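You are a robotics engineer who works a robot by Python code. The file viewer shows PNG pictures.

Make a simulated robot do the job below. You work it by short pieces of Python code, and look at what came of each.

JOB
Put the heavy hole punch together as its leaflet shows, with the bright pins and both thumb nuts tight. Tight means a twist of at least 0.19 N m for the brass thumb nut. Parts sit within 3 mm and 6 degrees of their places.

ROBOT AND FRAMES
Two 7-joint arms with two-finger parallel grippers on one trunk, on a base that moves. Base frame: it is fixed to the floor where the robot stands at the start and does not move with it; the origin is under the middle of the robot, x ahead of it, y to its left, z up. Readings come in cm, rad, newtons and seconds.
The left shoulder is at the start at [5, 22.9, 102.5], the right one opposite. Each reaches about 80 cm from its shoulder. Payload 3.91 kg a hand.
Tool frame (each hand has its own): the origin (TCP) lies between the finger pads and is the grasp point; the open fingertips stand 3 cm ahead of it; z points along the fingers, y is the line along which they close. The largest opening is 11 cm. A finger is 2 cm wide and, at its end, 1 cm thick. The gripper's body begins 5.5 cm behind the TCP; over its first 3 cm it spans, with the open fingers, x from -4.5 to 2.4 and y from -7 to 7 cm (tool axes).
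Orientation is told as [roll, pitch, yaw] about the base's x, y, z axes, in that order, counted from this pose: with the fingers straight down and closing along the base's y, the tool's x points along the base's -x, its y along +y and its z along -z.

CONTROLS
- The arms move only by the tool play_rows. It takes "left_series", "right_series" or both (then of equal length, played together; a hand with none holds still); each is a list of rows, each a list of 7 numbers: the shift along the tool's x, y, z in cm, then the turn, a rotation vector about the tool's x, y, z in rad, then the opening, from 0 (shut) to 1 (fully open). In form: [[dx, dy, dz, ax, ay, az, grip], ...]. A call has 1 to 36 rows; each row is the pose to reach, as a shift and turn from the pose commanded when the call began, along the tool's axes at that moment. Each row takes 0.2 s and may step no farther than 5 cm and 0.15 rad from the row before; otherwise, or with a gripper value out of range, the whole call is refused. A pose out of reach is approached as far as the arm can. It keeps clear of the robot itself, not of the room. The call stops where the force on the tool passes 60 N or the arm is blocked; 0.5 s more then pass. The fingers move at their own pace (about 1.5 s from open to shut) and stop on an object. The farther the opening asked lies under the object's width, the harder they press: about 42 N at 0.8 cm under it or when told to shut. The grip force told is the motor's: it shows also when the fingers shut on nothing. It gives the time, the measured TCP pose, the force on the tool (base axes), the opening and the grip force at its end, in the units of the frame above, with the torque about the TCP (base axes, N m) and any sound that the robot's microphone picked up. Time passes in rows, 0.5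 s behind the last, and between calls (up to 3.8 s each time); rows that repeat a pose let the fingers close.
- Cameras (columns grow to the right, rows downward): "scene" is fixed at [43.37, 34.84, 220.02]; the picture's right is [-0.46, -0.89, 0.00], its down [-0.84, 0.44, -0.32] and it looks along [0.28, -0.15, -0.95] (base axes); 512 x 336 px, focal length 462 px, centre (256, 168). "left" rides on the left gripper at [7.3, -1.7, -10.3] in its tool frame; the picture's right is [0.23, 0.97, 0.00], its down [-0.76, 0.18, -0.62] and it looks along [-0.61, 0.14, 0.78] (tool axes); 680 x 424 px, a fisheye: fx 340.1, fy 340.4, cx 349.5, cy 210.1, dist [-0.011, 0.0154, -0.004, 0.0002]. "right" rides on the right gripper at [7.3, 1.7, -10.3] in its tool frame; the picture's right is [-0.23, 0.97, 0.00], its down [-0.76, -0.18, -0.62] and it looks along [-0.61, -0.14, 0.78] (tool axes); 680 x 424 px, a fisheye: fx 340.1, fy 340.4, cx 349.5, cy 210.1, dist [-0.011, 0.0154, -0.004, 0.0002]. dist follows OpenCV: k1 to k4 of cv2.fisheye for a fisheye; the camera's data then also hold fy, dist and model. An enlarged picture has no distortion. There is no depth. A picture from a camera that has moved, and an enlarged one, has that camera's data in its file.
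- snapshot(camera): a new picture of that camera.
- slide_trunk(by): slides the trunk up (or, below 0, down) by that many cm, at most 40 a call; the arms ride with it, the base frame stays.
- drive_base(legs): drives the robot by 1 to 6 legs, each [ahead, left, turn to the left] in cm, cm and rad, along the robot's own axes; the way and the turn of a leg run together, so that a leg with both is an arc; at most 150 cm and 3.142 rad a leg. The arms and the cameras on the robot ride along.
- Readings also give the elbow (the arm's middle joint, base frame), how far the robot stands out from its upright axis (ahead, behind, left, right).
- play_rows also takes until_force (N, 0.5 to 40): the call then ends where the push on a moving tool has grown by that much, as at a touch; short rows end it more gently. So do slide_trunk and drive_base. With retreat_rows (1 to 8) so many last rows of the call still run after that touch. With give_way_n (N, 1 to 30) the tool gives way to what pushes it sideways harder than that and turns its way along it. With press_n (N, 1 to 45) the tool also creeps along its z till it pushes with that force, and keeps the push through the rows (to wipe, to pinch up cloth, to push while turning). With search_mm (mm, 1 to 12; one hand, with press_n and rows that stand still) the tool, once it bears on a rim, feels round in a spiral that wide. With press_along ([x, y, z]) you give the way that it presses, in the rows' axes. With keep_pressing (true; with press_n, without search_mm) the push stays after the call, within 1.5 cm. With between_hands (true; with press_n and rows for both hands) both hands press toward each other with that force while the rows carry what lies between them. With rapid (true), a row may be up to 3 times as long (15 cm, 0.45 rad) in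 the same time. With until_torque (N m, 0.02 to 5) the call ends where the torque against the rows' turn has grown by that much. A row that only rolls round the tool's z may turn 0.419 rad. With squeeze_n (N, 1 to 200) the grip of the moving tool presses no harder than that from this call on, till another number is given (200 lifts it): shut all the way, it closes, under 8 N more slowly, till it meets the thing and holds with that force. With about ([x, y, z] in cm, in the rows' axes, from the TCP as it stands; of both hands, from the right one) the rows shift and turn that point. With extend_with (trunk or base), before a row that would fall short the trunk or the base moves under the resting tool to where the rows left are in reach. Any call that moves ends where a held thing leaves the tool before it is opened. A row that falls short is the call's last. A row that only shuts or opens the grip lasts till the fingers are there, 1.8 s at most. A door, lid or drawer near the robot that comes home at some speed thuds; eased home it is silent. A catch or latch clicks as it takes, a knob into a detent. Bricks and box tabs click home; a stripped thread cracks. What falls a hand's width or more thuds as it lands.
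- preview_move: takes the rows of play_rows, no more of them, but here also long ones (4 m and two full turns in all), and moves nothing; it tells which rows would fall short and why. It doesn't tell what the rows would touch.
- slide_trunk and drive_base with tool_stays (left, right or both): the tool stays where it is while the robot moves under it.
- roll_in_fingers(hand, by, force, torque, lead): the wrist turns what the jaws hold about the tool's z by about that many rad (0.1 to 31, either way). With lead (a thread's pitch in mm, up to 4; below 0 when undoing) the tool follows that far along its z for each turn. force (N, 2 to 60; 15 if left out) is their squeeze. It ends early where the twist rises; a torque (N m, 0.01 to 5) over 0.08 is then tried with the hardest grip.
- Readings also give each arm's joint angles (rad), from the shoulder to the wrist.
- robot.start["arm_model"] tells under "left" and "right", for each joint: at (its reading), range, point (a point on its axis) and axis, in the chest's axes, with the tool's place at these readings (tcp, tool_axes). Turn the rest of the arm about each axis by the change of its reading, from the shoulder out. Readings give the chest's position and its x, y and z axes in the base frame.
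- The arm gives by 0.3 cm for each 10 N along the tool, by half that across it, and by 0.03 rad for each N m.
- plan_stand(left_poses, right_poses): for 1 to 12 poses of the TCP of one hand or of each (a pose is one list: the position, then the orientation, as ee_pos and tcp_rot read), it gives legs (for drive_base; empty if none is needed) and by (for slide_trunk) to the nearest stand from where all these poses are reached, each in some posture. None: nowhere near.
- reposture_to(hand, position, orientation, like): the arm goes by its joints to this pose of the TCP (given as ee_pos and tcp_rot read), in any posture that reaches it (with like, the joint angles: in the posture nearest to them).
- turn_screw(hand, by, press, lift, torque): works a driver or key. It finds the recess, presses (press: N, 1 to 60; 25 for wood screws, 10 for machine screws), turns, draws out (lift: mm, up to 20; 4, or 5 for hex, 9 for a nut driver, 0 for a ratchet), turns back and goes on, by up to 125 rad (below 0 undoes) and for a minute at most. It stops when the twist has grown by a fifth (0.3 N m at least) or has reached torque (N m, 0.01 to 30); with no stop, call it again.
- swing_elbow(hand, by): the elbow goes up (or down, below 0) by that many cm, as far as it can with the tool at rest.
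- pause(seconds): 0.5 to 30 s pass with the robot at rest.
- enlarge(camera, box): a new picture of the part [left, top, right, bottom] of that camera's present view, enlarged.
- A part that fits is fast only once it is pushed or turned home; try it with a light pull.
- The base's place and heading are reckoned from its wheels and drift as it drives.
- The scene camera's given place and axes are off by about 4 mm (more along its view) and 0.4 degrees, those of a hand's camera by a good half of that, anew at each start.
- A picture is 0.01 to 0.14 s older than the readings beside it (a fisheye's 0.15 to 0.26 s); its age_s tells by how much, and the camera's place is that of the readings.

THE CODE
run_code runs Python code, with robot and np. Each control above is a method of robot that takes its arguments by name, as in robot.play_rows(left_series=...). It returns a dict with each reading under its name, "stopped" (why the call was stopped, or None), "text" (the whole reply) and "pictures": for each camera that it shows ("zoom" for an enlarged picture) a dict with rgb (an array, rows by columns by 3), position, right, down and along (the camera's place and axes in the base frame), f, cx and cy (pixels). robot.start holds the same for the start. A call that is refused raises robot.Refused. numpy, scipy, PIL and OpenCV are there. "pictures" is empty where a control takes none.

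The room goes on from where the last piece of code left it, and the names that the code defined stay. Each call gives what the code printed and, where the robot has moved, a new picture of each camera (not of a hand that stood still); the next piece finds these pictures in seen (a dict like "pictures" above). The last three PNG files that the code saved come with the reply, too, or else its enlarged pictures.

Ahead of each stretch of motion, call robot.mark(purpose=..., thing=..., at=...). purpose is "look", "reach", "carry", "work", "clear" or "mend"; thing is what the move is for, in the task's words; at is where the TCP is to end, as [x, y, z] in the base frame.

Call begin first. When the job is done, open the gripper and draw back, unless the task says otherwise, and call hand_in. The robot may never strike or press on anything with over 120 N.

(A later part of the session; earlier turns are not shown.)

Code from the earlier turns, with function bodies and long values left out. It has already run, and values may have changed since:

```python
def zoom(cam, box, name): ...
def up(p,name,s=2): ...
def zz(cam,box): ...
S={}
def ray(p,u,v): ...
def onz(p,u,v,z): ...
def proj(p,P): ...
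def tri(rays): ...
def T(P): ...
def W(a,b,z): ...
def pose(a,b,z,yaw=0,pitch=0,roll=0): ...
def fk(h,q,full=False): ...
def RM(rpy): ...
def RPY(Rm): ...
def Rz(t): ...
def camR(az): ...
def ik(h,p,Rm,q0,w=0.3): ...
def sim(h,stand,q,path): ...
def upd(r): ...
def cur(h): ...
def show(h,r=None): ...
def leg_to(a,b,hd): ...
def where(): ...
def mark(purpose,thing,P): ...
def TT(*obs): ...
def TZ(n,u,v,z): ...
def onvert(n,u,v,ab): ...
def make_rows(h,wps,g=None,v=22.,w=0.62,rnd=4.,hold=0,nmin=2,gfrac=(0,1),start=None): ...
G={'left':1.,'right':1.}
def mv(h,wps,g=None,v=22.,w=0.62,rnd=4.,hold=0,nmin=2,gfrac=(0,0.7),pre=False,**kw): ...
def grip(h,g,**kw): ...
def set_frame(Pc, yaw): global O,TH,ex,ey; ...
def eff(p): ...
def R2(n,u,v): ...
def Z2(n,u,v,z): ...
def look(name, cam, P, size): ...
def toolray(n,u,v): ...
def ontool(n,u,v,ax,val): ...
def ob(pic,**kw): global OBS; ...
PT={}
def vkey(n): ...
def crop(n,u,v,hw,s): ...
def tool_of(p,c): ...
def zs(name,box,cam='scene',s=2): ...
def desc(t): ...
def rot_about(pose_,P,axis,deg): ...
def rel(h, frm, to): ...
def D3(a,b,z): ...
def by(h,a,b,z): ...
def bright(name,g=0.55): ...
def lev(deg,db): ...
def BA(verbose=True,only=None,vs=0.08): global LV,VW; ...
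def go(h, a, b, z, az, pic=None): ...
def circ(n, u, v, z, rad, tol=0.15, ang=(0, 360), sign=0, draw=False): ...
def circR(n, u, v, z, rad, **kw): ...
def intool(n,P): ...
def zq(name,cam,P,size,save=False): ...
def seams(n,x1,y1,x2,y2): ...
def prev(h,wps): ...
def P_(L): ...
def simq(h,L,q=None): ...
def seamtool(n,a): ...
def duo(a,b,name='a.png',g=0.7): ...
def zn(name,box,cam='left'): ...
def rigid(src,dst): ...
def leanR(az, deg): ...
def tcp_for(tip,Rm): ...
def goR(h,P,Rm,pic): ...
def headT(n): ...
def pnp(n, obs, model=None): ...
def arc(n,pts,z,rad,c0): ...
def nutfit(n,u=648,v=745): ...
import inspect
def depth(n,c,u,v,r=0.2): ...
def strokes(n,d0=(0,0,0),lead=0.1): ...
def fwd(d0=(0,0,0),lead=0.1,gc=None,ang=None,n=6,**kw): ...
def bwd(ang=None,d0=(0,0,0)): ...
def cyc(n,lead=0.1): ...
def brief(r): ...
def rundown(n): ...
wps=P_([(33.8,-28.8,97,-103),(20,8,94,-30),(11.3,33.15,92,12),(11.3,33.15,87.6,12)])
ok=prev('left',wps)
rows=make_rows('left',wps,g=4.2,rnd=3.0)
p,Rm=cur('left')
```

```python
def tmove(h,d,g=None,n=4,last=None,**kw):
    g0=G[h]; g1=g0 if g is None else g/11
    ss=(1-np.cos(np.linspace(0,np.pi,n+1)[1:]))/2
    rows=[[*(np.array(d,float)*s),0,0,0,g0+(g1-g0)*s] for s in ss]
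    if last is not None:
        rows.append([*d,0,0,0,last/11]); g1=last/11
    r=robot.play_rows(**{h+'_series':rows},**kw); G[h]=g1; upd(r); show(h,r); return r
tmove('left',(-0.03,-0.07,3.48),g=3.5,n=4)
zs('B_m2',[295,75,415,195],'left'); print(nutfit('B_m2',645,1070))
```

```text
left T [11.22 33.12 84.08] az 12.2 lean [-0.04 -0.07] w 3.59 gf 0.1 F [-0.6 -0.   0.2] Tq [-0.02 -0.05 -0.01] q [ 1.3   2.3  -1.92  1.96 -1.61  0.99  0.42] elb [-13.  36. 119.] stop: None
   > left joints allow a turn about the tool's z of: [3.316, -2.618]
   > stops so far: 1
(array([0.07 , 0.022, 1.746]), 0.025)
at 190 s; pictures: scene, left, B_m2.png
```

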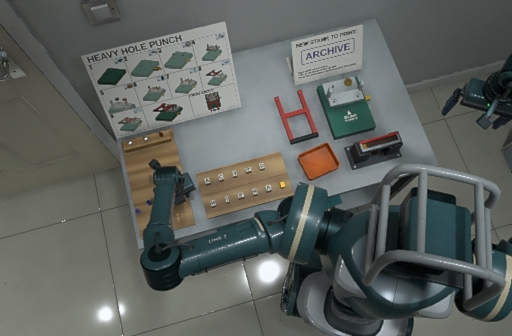

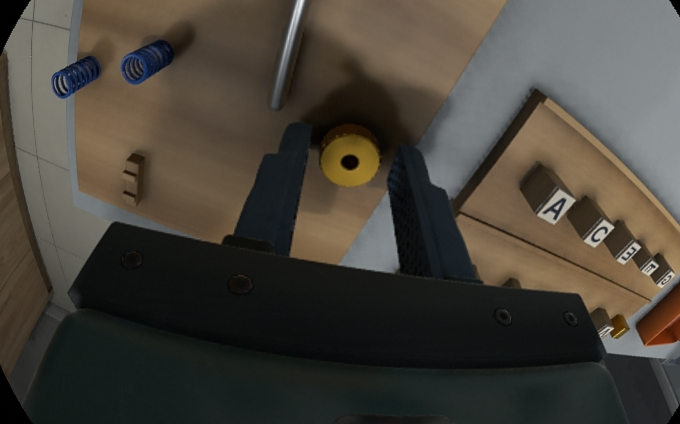

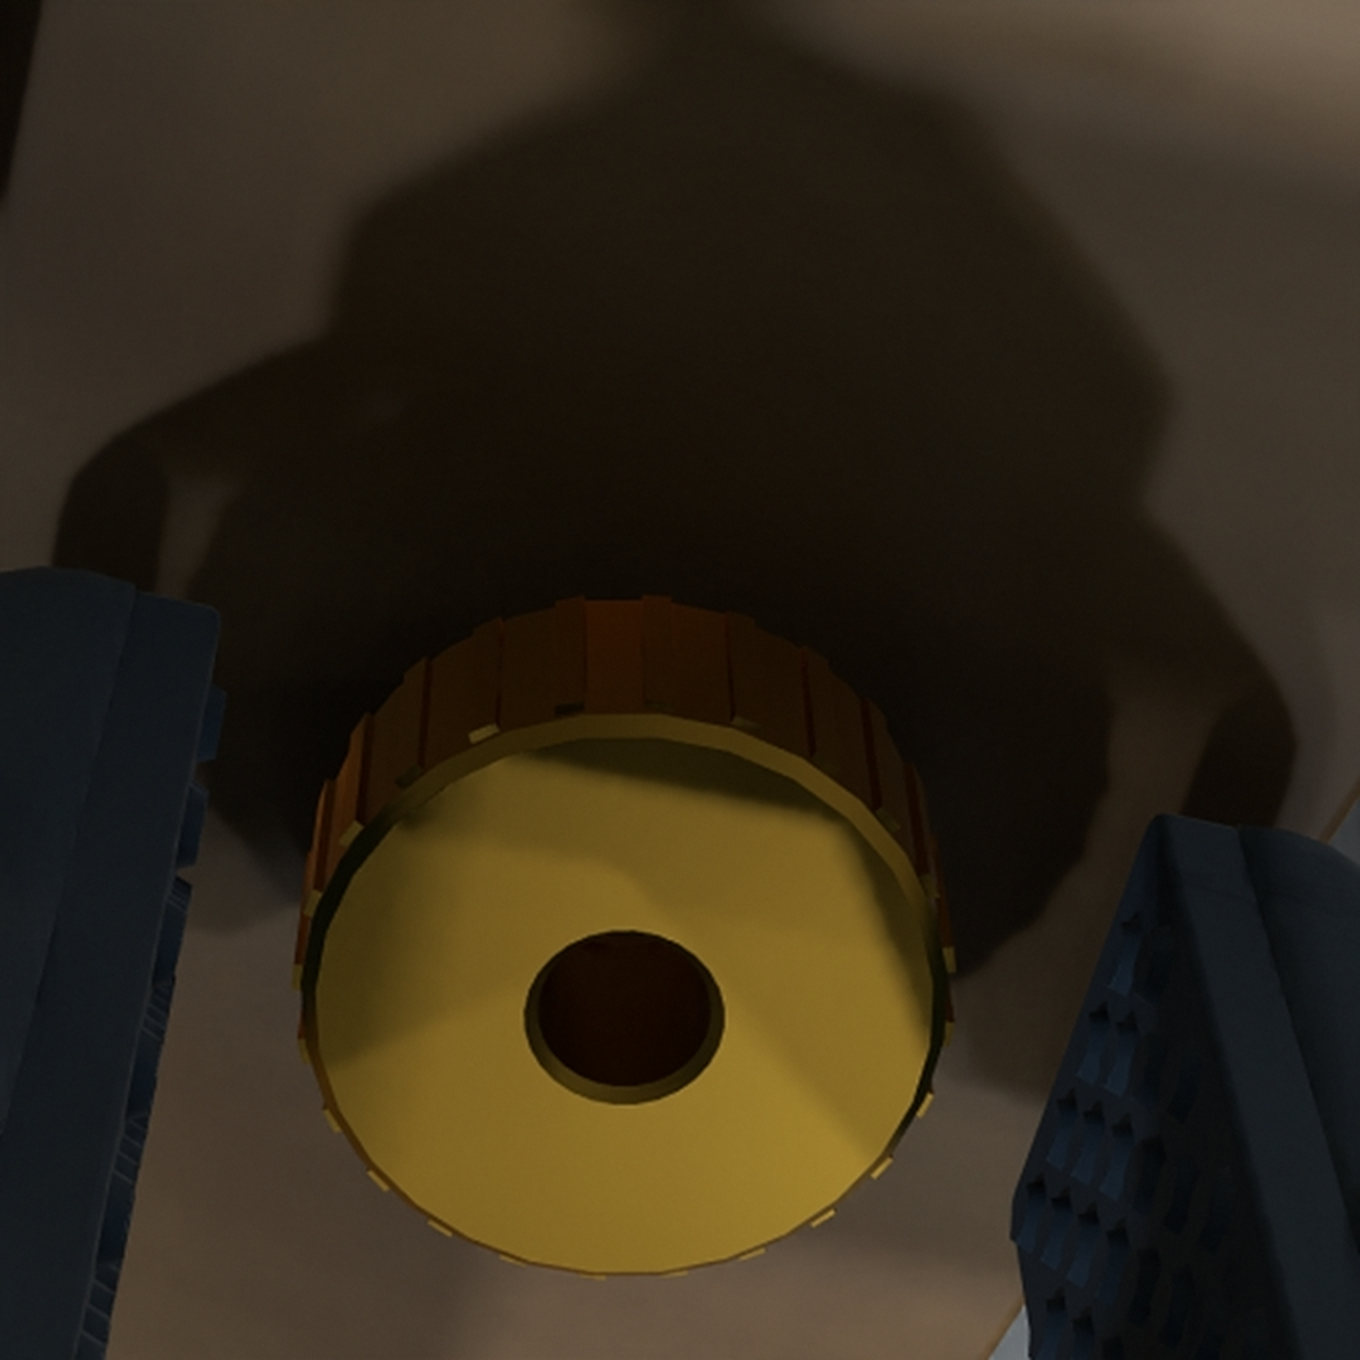

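```python
c,res=nutfit('B_m2',625,1017); print(c,res)
d=np.array([np.clip(c[0]+0.02,-0.12,0.12),np.clip(c[1]-0.03,-0.12,0.12),0])
r=robot.play_rows(left_series=[[*d,0,0,0,G['left']],[*d,0,0,0,0.0]],squeeze_n=18); G['left']=0.0; upd(r); show('left',r)
zs('B_m3',[295,75,415,195],'left'); print(nutfit('B_m3',645,1060))
```

```text
[ 0.295 -0.137  1.789] 0.0054
left T [11.15 33.32 83.98] az 12.2 lean [ 0.07 -0.04] w 2.43 gf 11.6 F [ 0.3 -0.3  0.2] Tq [0.01 0.02 0.02] q [ 1.3   2.3  -1.92  1.95 -1.6   0.99  0.42] elb [-14.  36. 120.] stop: None
   > left joints allow a turn about the tool's z of: [3.316, -2.618]
   > stops so far: 1
(array([ 0.239, -0.025,  1.476]), 0.0059)
at 191 s; pictures: scene, left, B_m3.png
```

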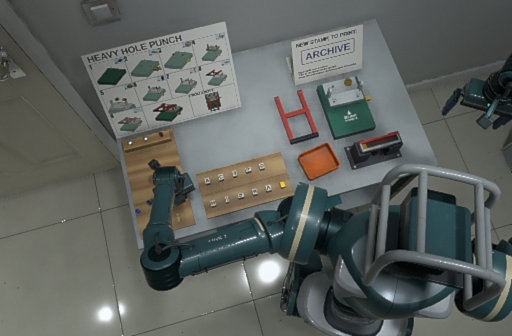

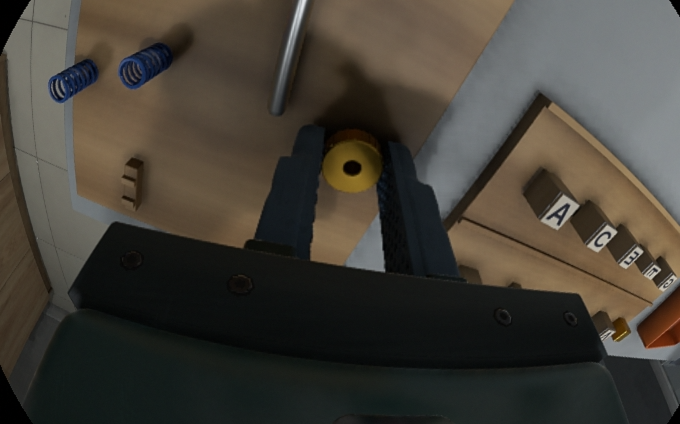

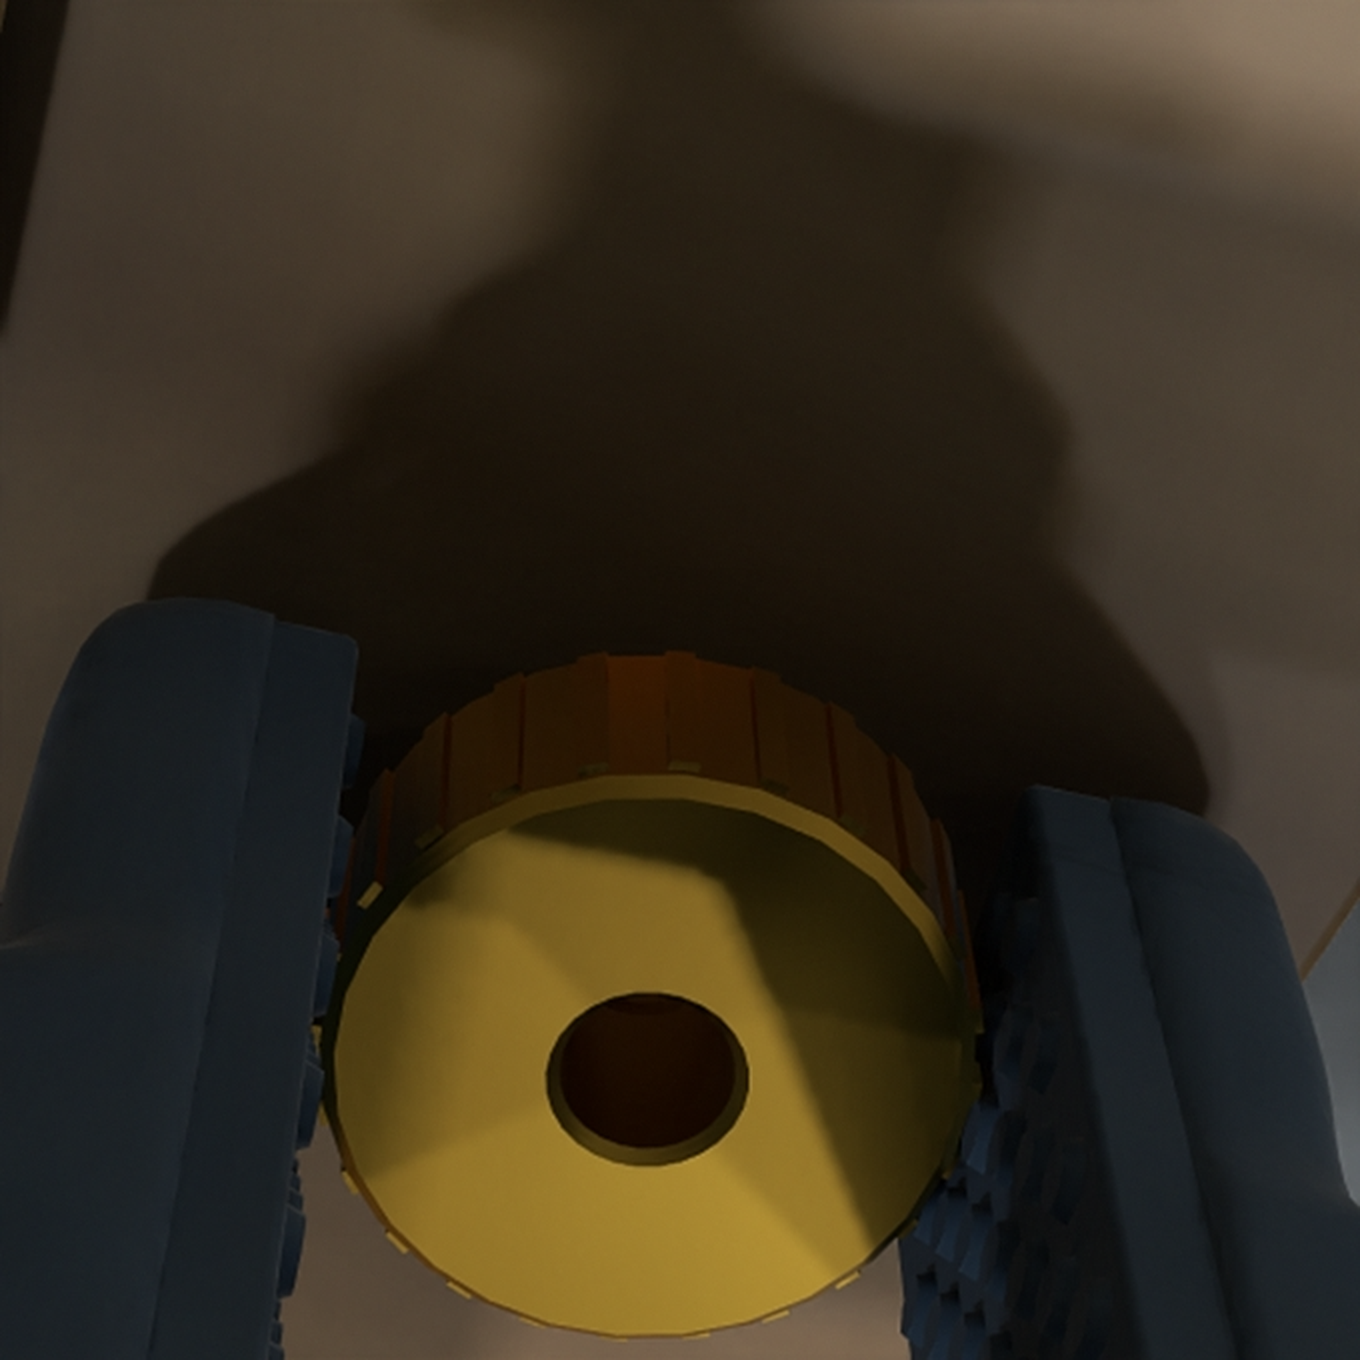

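```python
print(nutfit('B_m3',647,1078))
wps=P_([(11.2,33.2,91,12),(20,8,95,12),(33.78,-23.72,97,14),(33.78,-23.72,91.9,14)])
if prev('left',wps):
    mark('carry','second thumb nut',W(33.78,-23.72,88))
    mv('left',wps,rnd=3.0,hold=1)
    zs('B_m4',[295,75,415,195],'left')
    zs('B_m4w',[130,0,570,250],'left')
```

```text
(array([-0.067,  0.045,  1.907]), 0.0017)
every row is in reach
left T [ 33.8  -23.95  91.74] az 13.9 lean [0.25 0.18] w 2.38 gf 16.3 F [-0.5  0.8 -0.8] Tq [-0.02  0.01 -0.02] q [ 1.37  0.52 -1.34  1.11 -1.79  1.61  1.38] elb [ 19.   2. 110.] stop: None
   > left joints allow a turn about the tool's z of: [4.363, -1.571]
   > stops so far: 1
at 195 s; pictures: scene, left, B_m4.png, B_m4w.png
```

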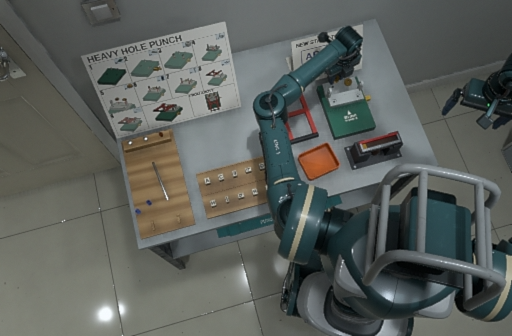

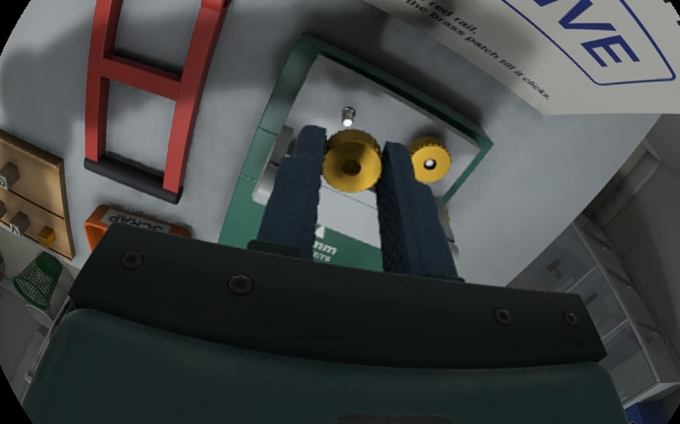

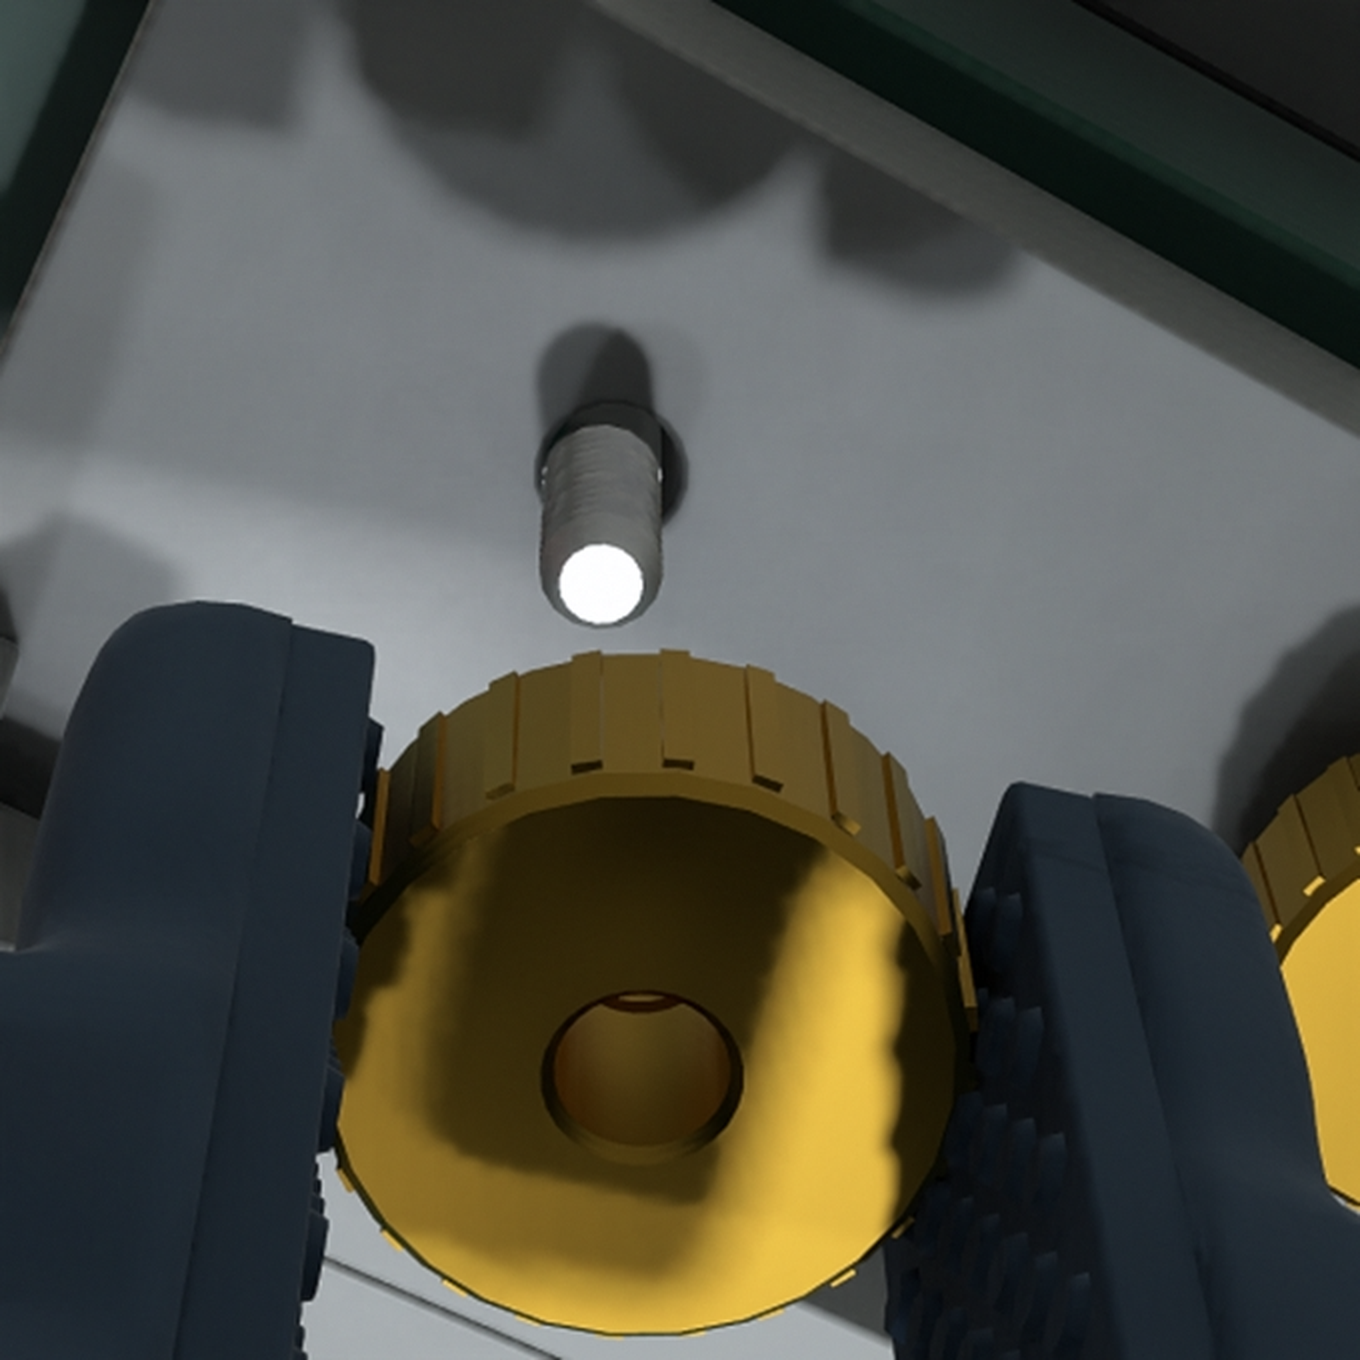

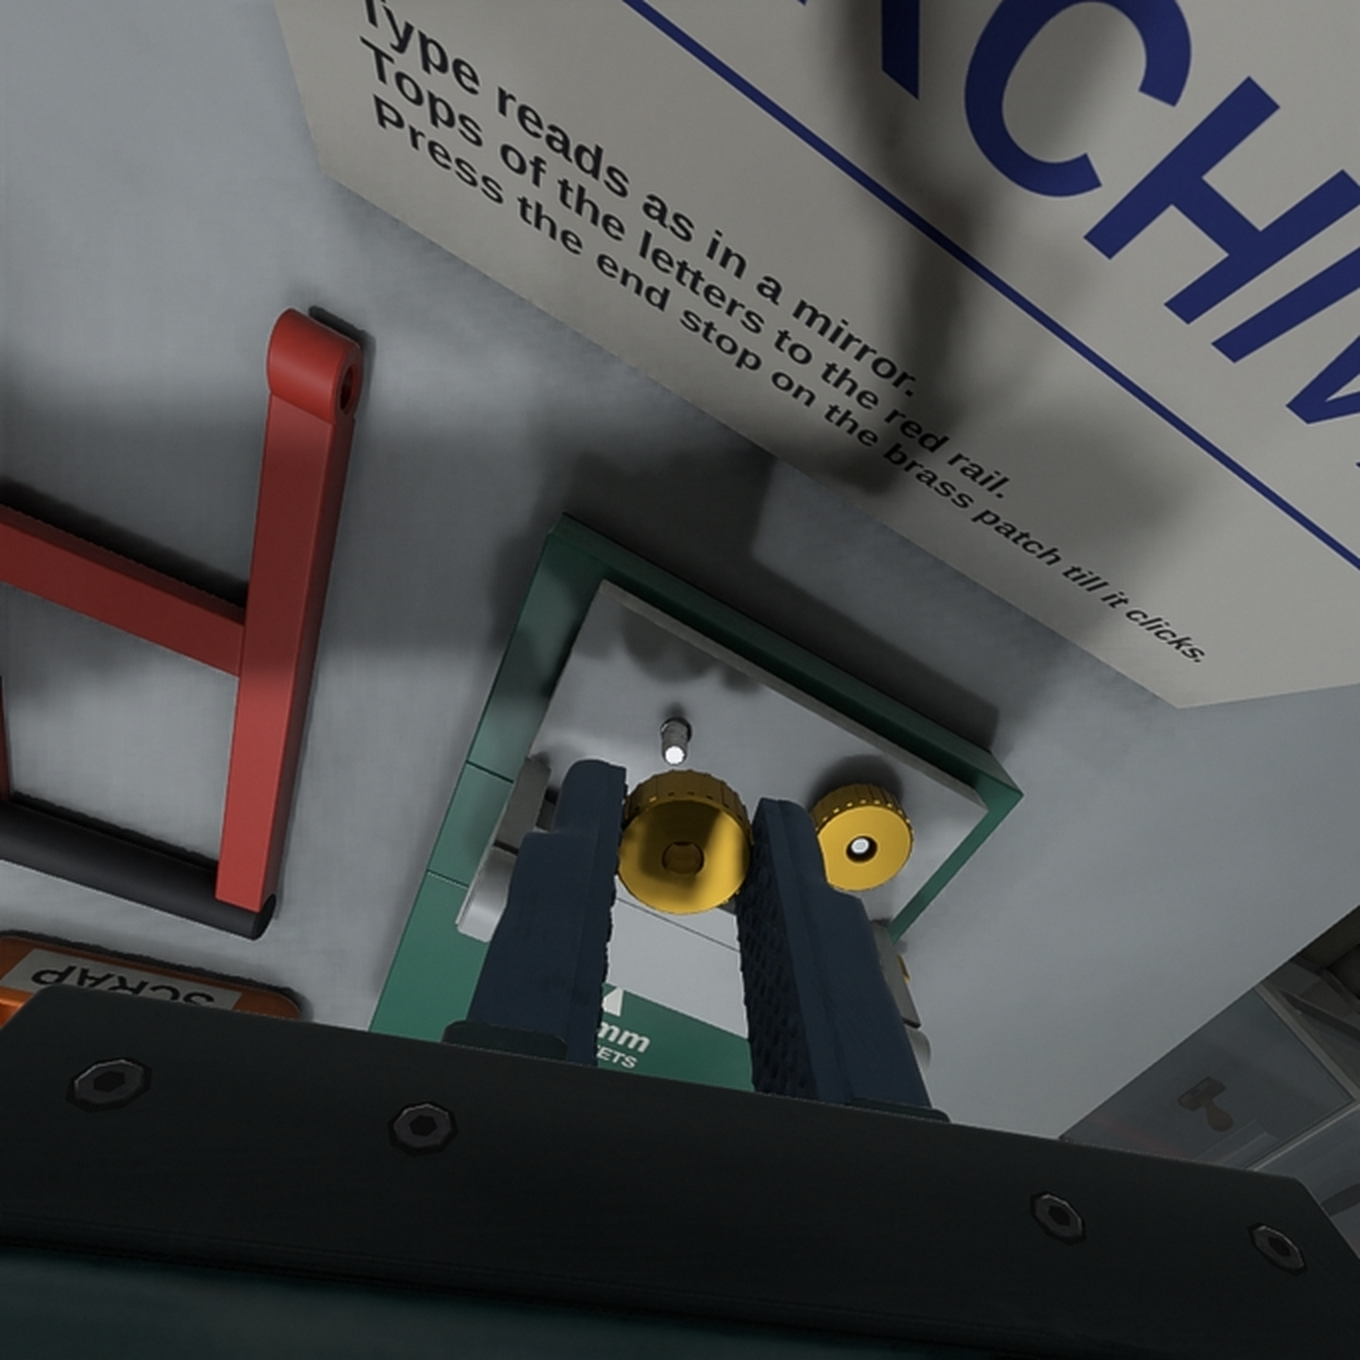

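```python
f=pnp('B_m4w',{'B.studL':(674.5,754.5),'B.studR':(860,846),'B.BR':(1023,795),'B.seamBL':(467,763),'B.seamFL':(428,872)})
Ps=f(PT['B.studL']); s=intool('B_m4w',Ps); print(T(Ps),s)
print(ontool('B_m4',601,584,2,s[2]))
print(nutfit('B_m4',642,1077), ontool('B_m4',642,1077,2,1.85))
Pd=W(*TZ('B_m4',601,584,85.46)); print(T(Pd),intool('B_m4',Pd))
# back-left corner of the base as an extra reference
zBL=f(PT['B.BR'])[2]; print(TZ('B_m4w',550,531,zBL),TZ('B_m4w',599,588,zBL+1.09), [k for k in PT if k.startswith('B.')])
```

```text
pnp shift [-0.139  0.149 -0.271] yaw 0.31 res 0.049
[ 33.745 -23.598  85.203] [-0.183 -0.168  6.506]
[-0.143 -0.148  6.506]
(array([-0.057,  0.017,  1.889]), 0.0064) [-0.021  0.012  1.85 ]
[ 33.89  -23.558  85.46 ] [-0.031 -0.172  6.249]
[ 36.22  -19.259  82.699] [ 35.911 -20.676  83.789] ['B.holeR', 'B.holeL', 'B.tip', 'B.FL', 'B.FR', 'B.BL', 'B.seamFL', 'B.seamBL', 'B.seamFR', 'B.barR1', 'B.barR2', 'B.card', 'B.barL2', 'B.hpR', 'B.hFR', 'B.leaf', 'B.levOutR', 'B.studR', 'B.studL', 'B.seamBR', 'B.BR', 'B.hpL', 'B.hhR', 'B.hFL', 'B.hBR', 'B.earLin', 'B.hhL']
at 195 s; pictures: none, as the robot has not moved
```

```python
zs('B_m4b',[335,85,455,205],'left')
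im=S['B_m4b']['rgb'].astype(float)
import cv2
def blobs(n,thr=200):
    im=S[n]['rgb']; m=(im.min(axis=2)>thr).astype(np.uint8)
    k,lab,st,ce=cv2.connectedComponentsWithStats(m)
    return [(np.round(ce[i]*2+1,1),st[i,4]) for i in range(1,k) if st[i,4]>100]
print(S['B_m4b']['rgb'].shape, blobs('B_m4b',190))
```

```text
(680, 680, 3) [(array([146.4, 487.8]), np.int32(1255)), (array([1018.9,  912.3]), np.int32(928))]
at 195 s; pictures: B_m4b.png
```

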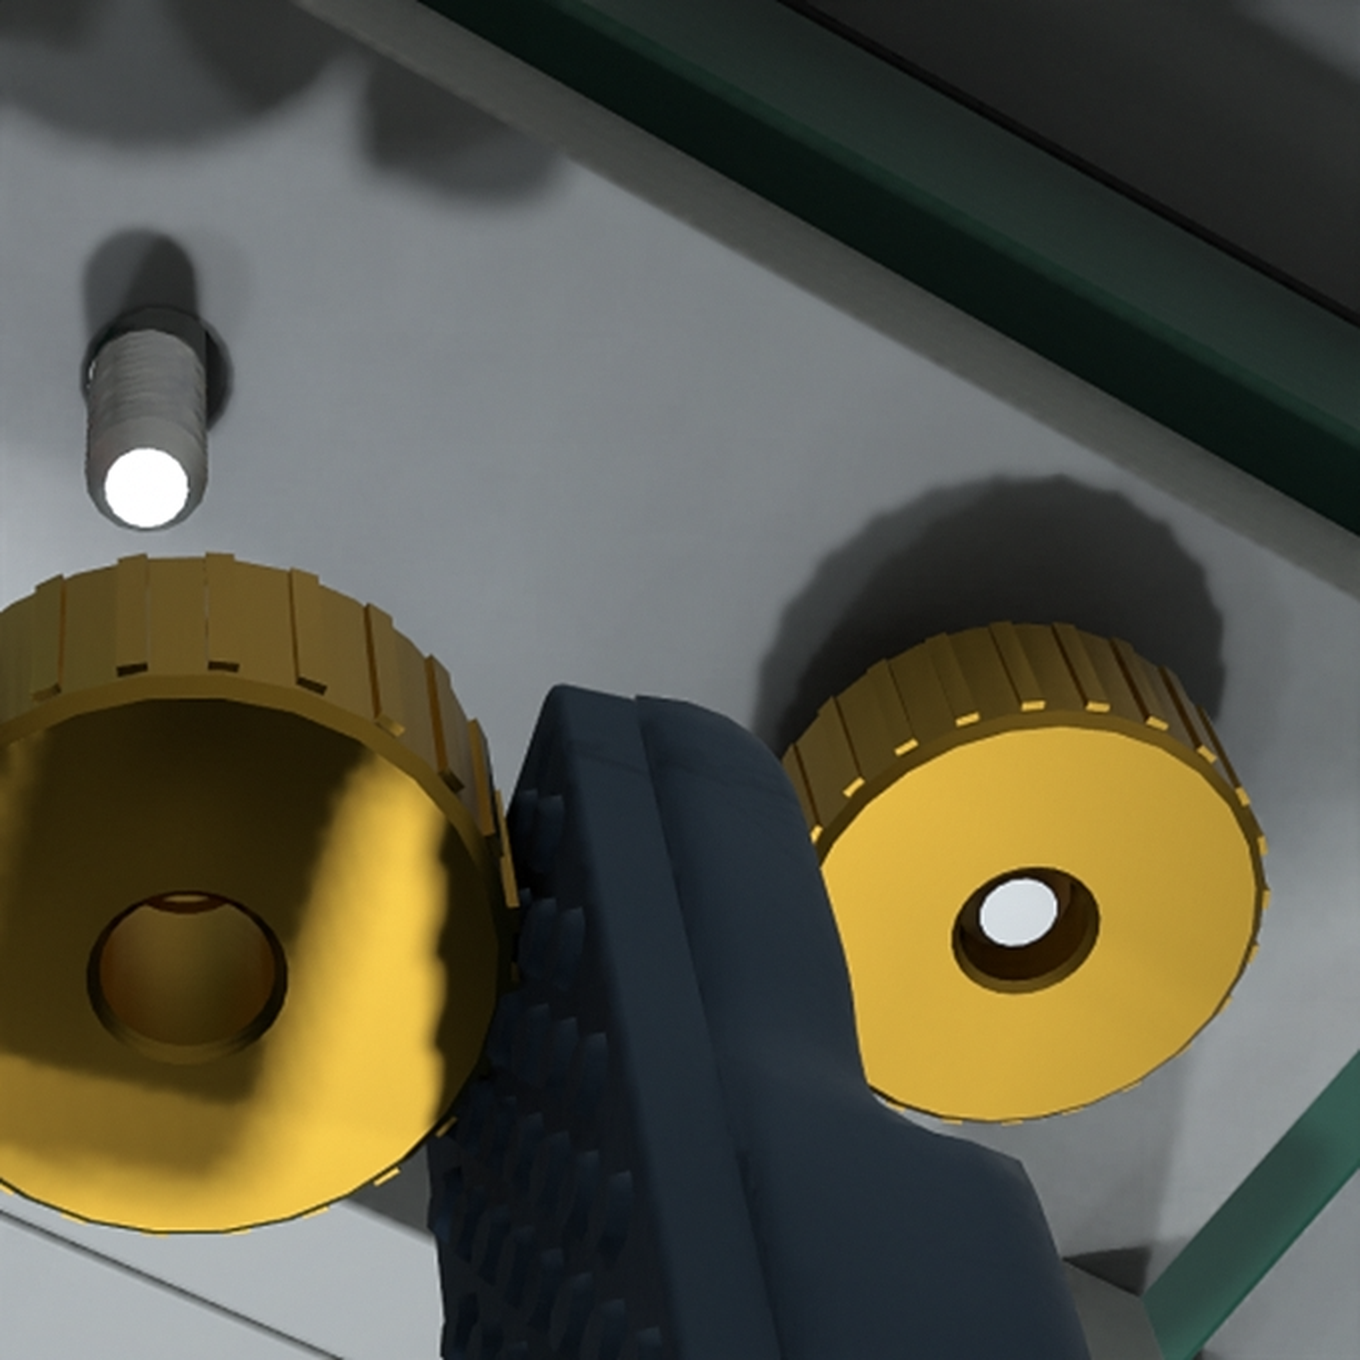

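```python
for z in (85.2,85.3,85.4,85.5):
    A=TZ('B_m4b',146.4,487.8,z);B=TZ('B_m4b',1018.9,912.3,z); print(z,A,B,np.linalg.norm(A-B),intool('B_m4b',W(*A)))
print(T(S['B_m4b']['tool'][0]))
c,res=circR('B_m4b',1026,930,85.6,1.2,ang=(0,360)); print(T(c),res)
```

```text
85.2 [ 33.786 -23.609  85.2  ] [ 33.777 -28.808  85.2  ] 5.198786216439506 [-0.146 -0.147  6.509]
85.3 [ 33.826 -23.59   85.3  ] [ 33.817 -28.757  85.3  ] 5.167054804586176 [-0.102 -0.157  6.409]
85.4 [ 33.866 -23.57   85.4  ] [ 33.857 -28.706  85.4  ] 5.135323392732839 [-0.059 -0.166  6.309]
85.5 [ 33.905 -23.551  85.5  ] [ 33.896 -28.655  85.5  ] 5.103591980879502 [-0.015 -0.176  6.21 ]
[ 33.945 -23.741  91.709]
[ 33.705 -28.902  85.214] 0.0035
at 195 s; pictures: none, as the robot has not moved
```

```python
tmove('left',(-0.07,-0.16,2.62),n=5)
zs('B_m5',[375,120,495,240],'left'); print(blobs('B_m5',150))
```

```text
left T [ 33.75 -23.57  89.2 ] az 13.9 lean [0.25 0.18] w 2.38 gf 16.2 F [ 0.2 -0.3 -0.8] Tq [ 0.01 -0.01  0.05] q [ 1.33  0.52 -1.35  1.11 -1.8   1.56  1.37] elb [ 19.   2. 109.] stop: None
   > left joints allow a turn about the tool's z of: [4.363, -1.571]
   > stops so far: 1
[(array([1153.6,  795.7]), np.int32(3203)), (array([736.5, 816.3]), np.int32(1052)), (array([  21.2, 1214.2]), np.int32(1618)), (array([  26.2, 1330.8]), np.int32(816))]
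at 196 s; pictures: scene, left, B_m5.png
```

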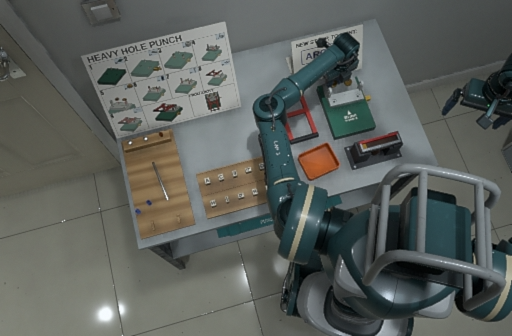

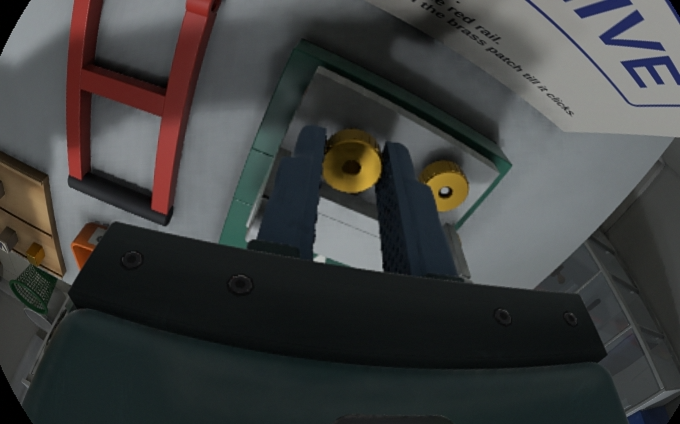

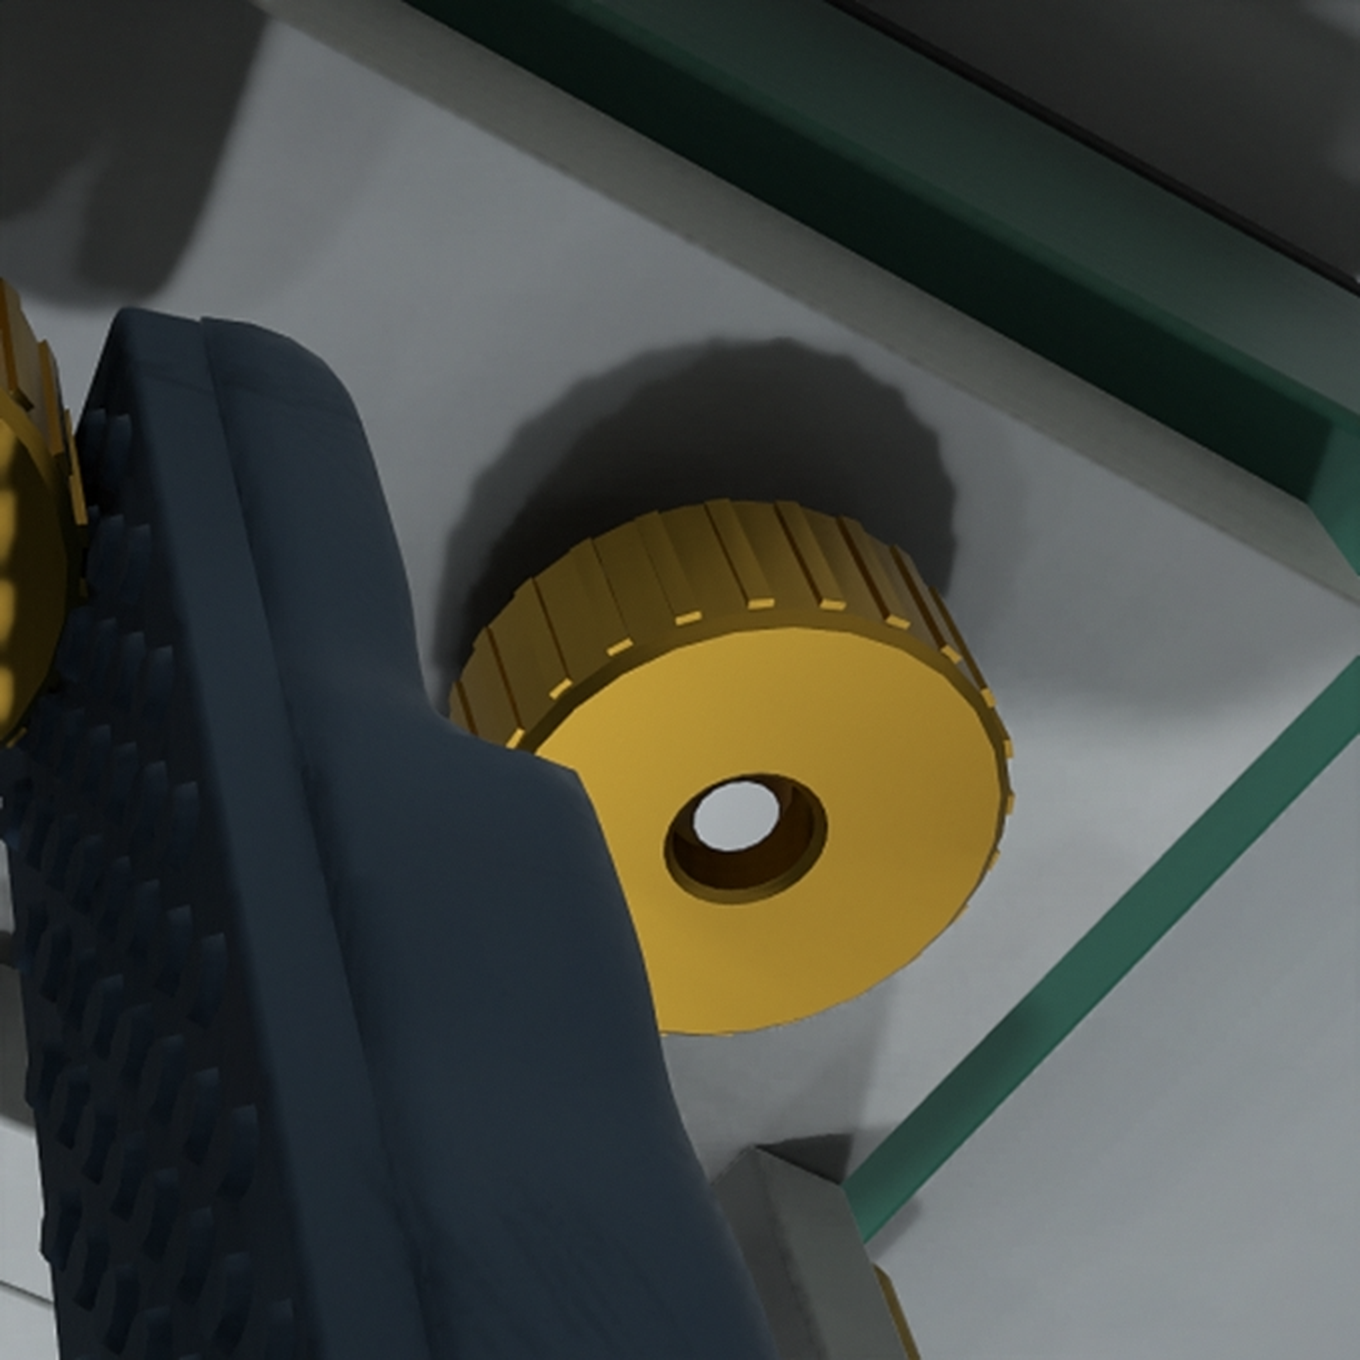

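```python
zs('B_m5w',[130,0,570,250],'left')
Mloc={'studL':W(33.786,-23.609,85.2),'studR':W(33.777,-28.808,85.2)}
for k,(u,v,z) in {'BR':(1023,795,82.7),'BL':(550,531,82.7),'HBL':(599,588,83.79),'sBL':(467,763,82.7),'sFL':(428,872,82.7),'sR':(860,846,85.2)}.items(): Mloc[k]=W(*TZ('B_m4w',u,v,z))
B=TZ('B_m5',736.5,816.3,85.2); print(B, intool('B_m5',W(*(B+np.array([0.009,5.199,0])))))
```

```text
[ 33.699 -29.167  85.2  ] [-0.345  0.33   4.224]
at 196 s; pictures: B_m5w.png
```

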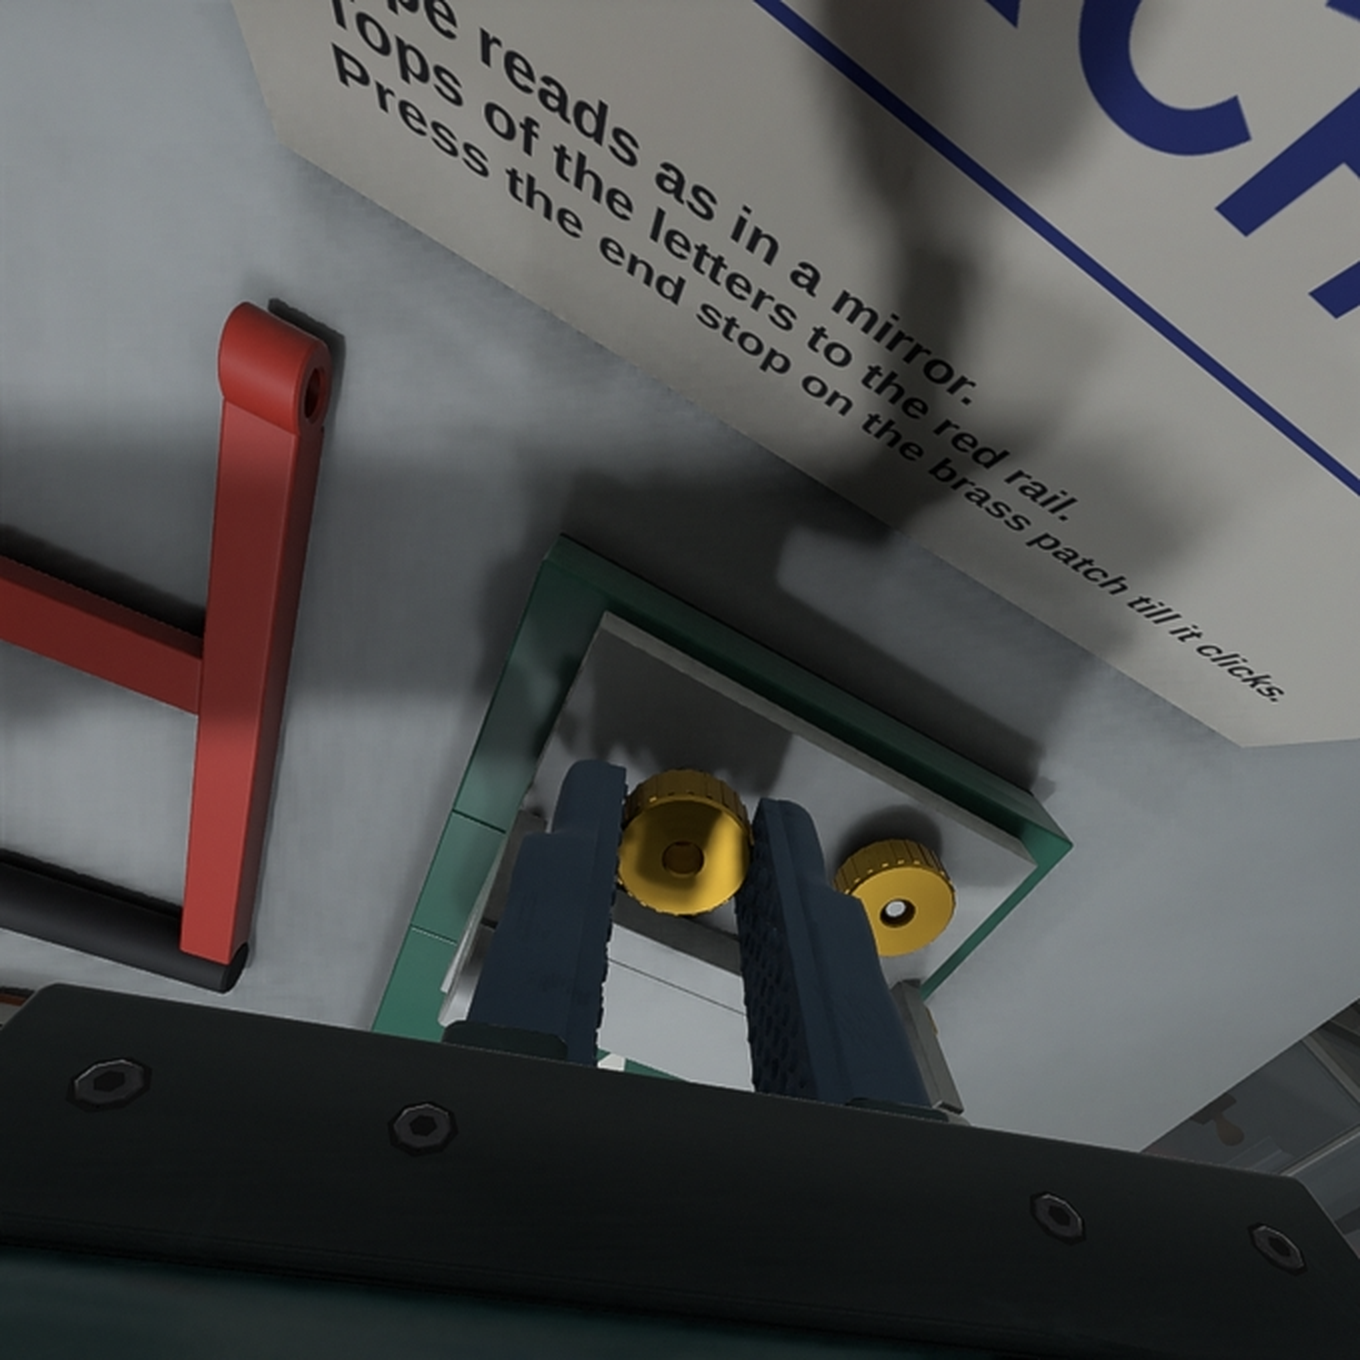

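```python
f=pnp('B_m5w',{'BR':(1073,845),'BL':(544,559),'HBL':(599,627),'sBL':(453,810),'sFL':(411,928),'sR':(897,908.5)},model=Mloc)
print(intool('B_m5w',f(Mloc['studL'])))
```

```text
pnp shift [ 0.123 -0.089  0.431] yaw 0.03 res 0.063
[-0.082  0.115  3.795]
at 196 s; pictures: none, as the robot has not moved
```

```python
rows=[[-0.02,0.08,z,0,0,0,0.0] for z in (0.08,0.25,0.45,0.65,0.85,1.05,1.2,1.35,1.5)]
r=robot.play_rows(left_series=rows,until_force=3.5); upd(r); show('left',r)
zs('B_m6',[295,75,415,195],'left')
```

```text
left T [ 33.84 -23.65  87.92] az 13.9 lean [0.26 0.12] w 2.38 gf 16.4 F [-0.6 -0.   1.5] Tq [0.01 0.01 0.  ] q [ 1.31  0.52 -1.36  1.09 -1.81  1.54  1.37] elb [ 19.   2. 108.] stop: None
   > left joints allow a turn about the tool's z of: [4.363, -1.571]
   > stops so far: 1
at 198 s; pictures: scene, left, B_m6.png
```

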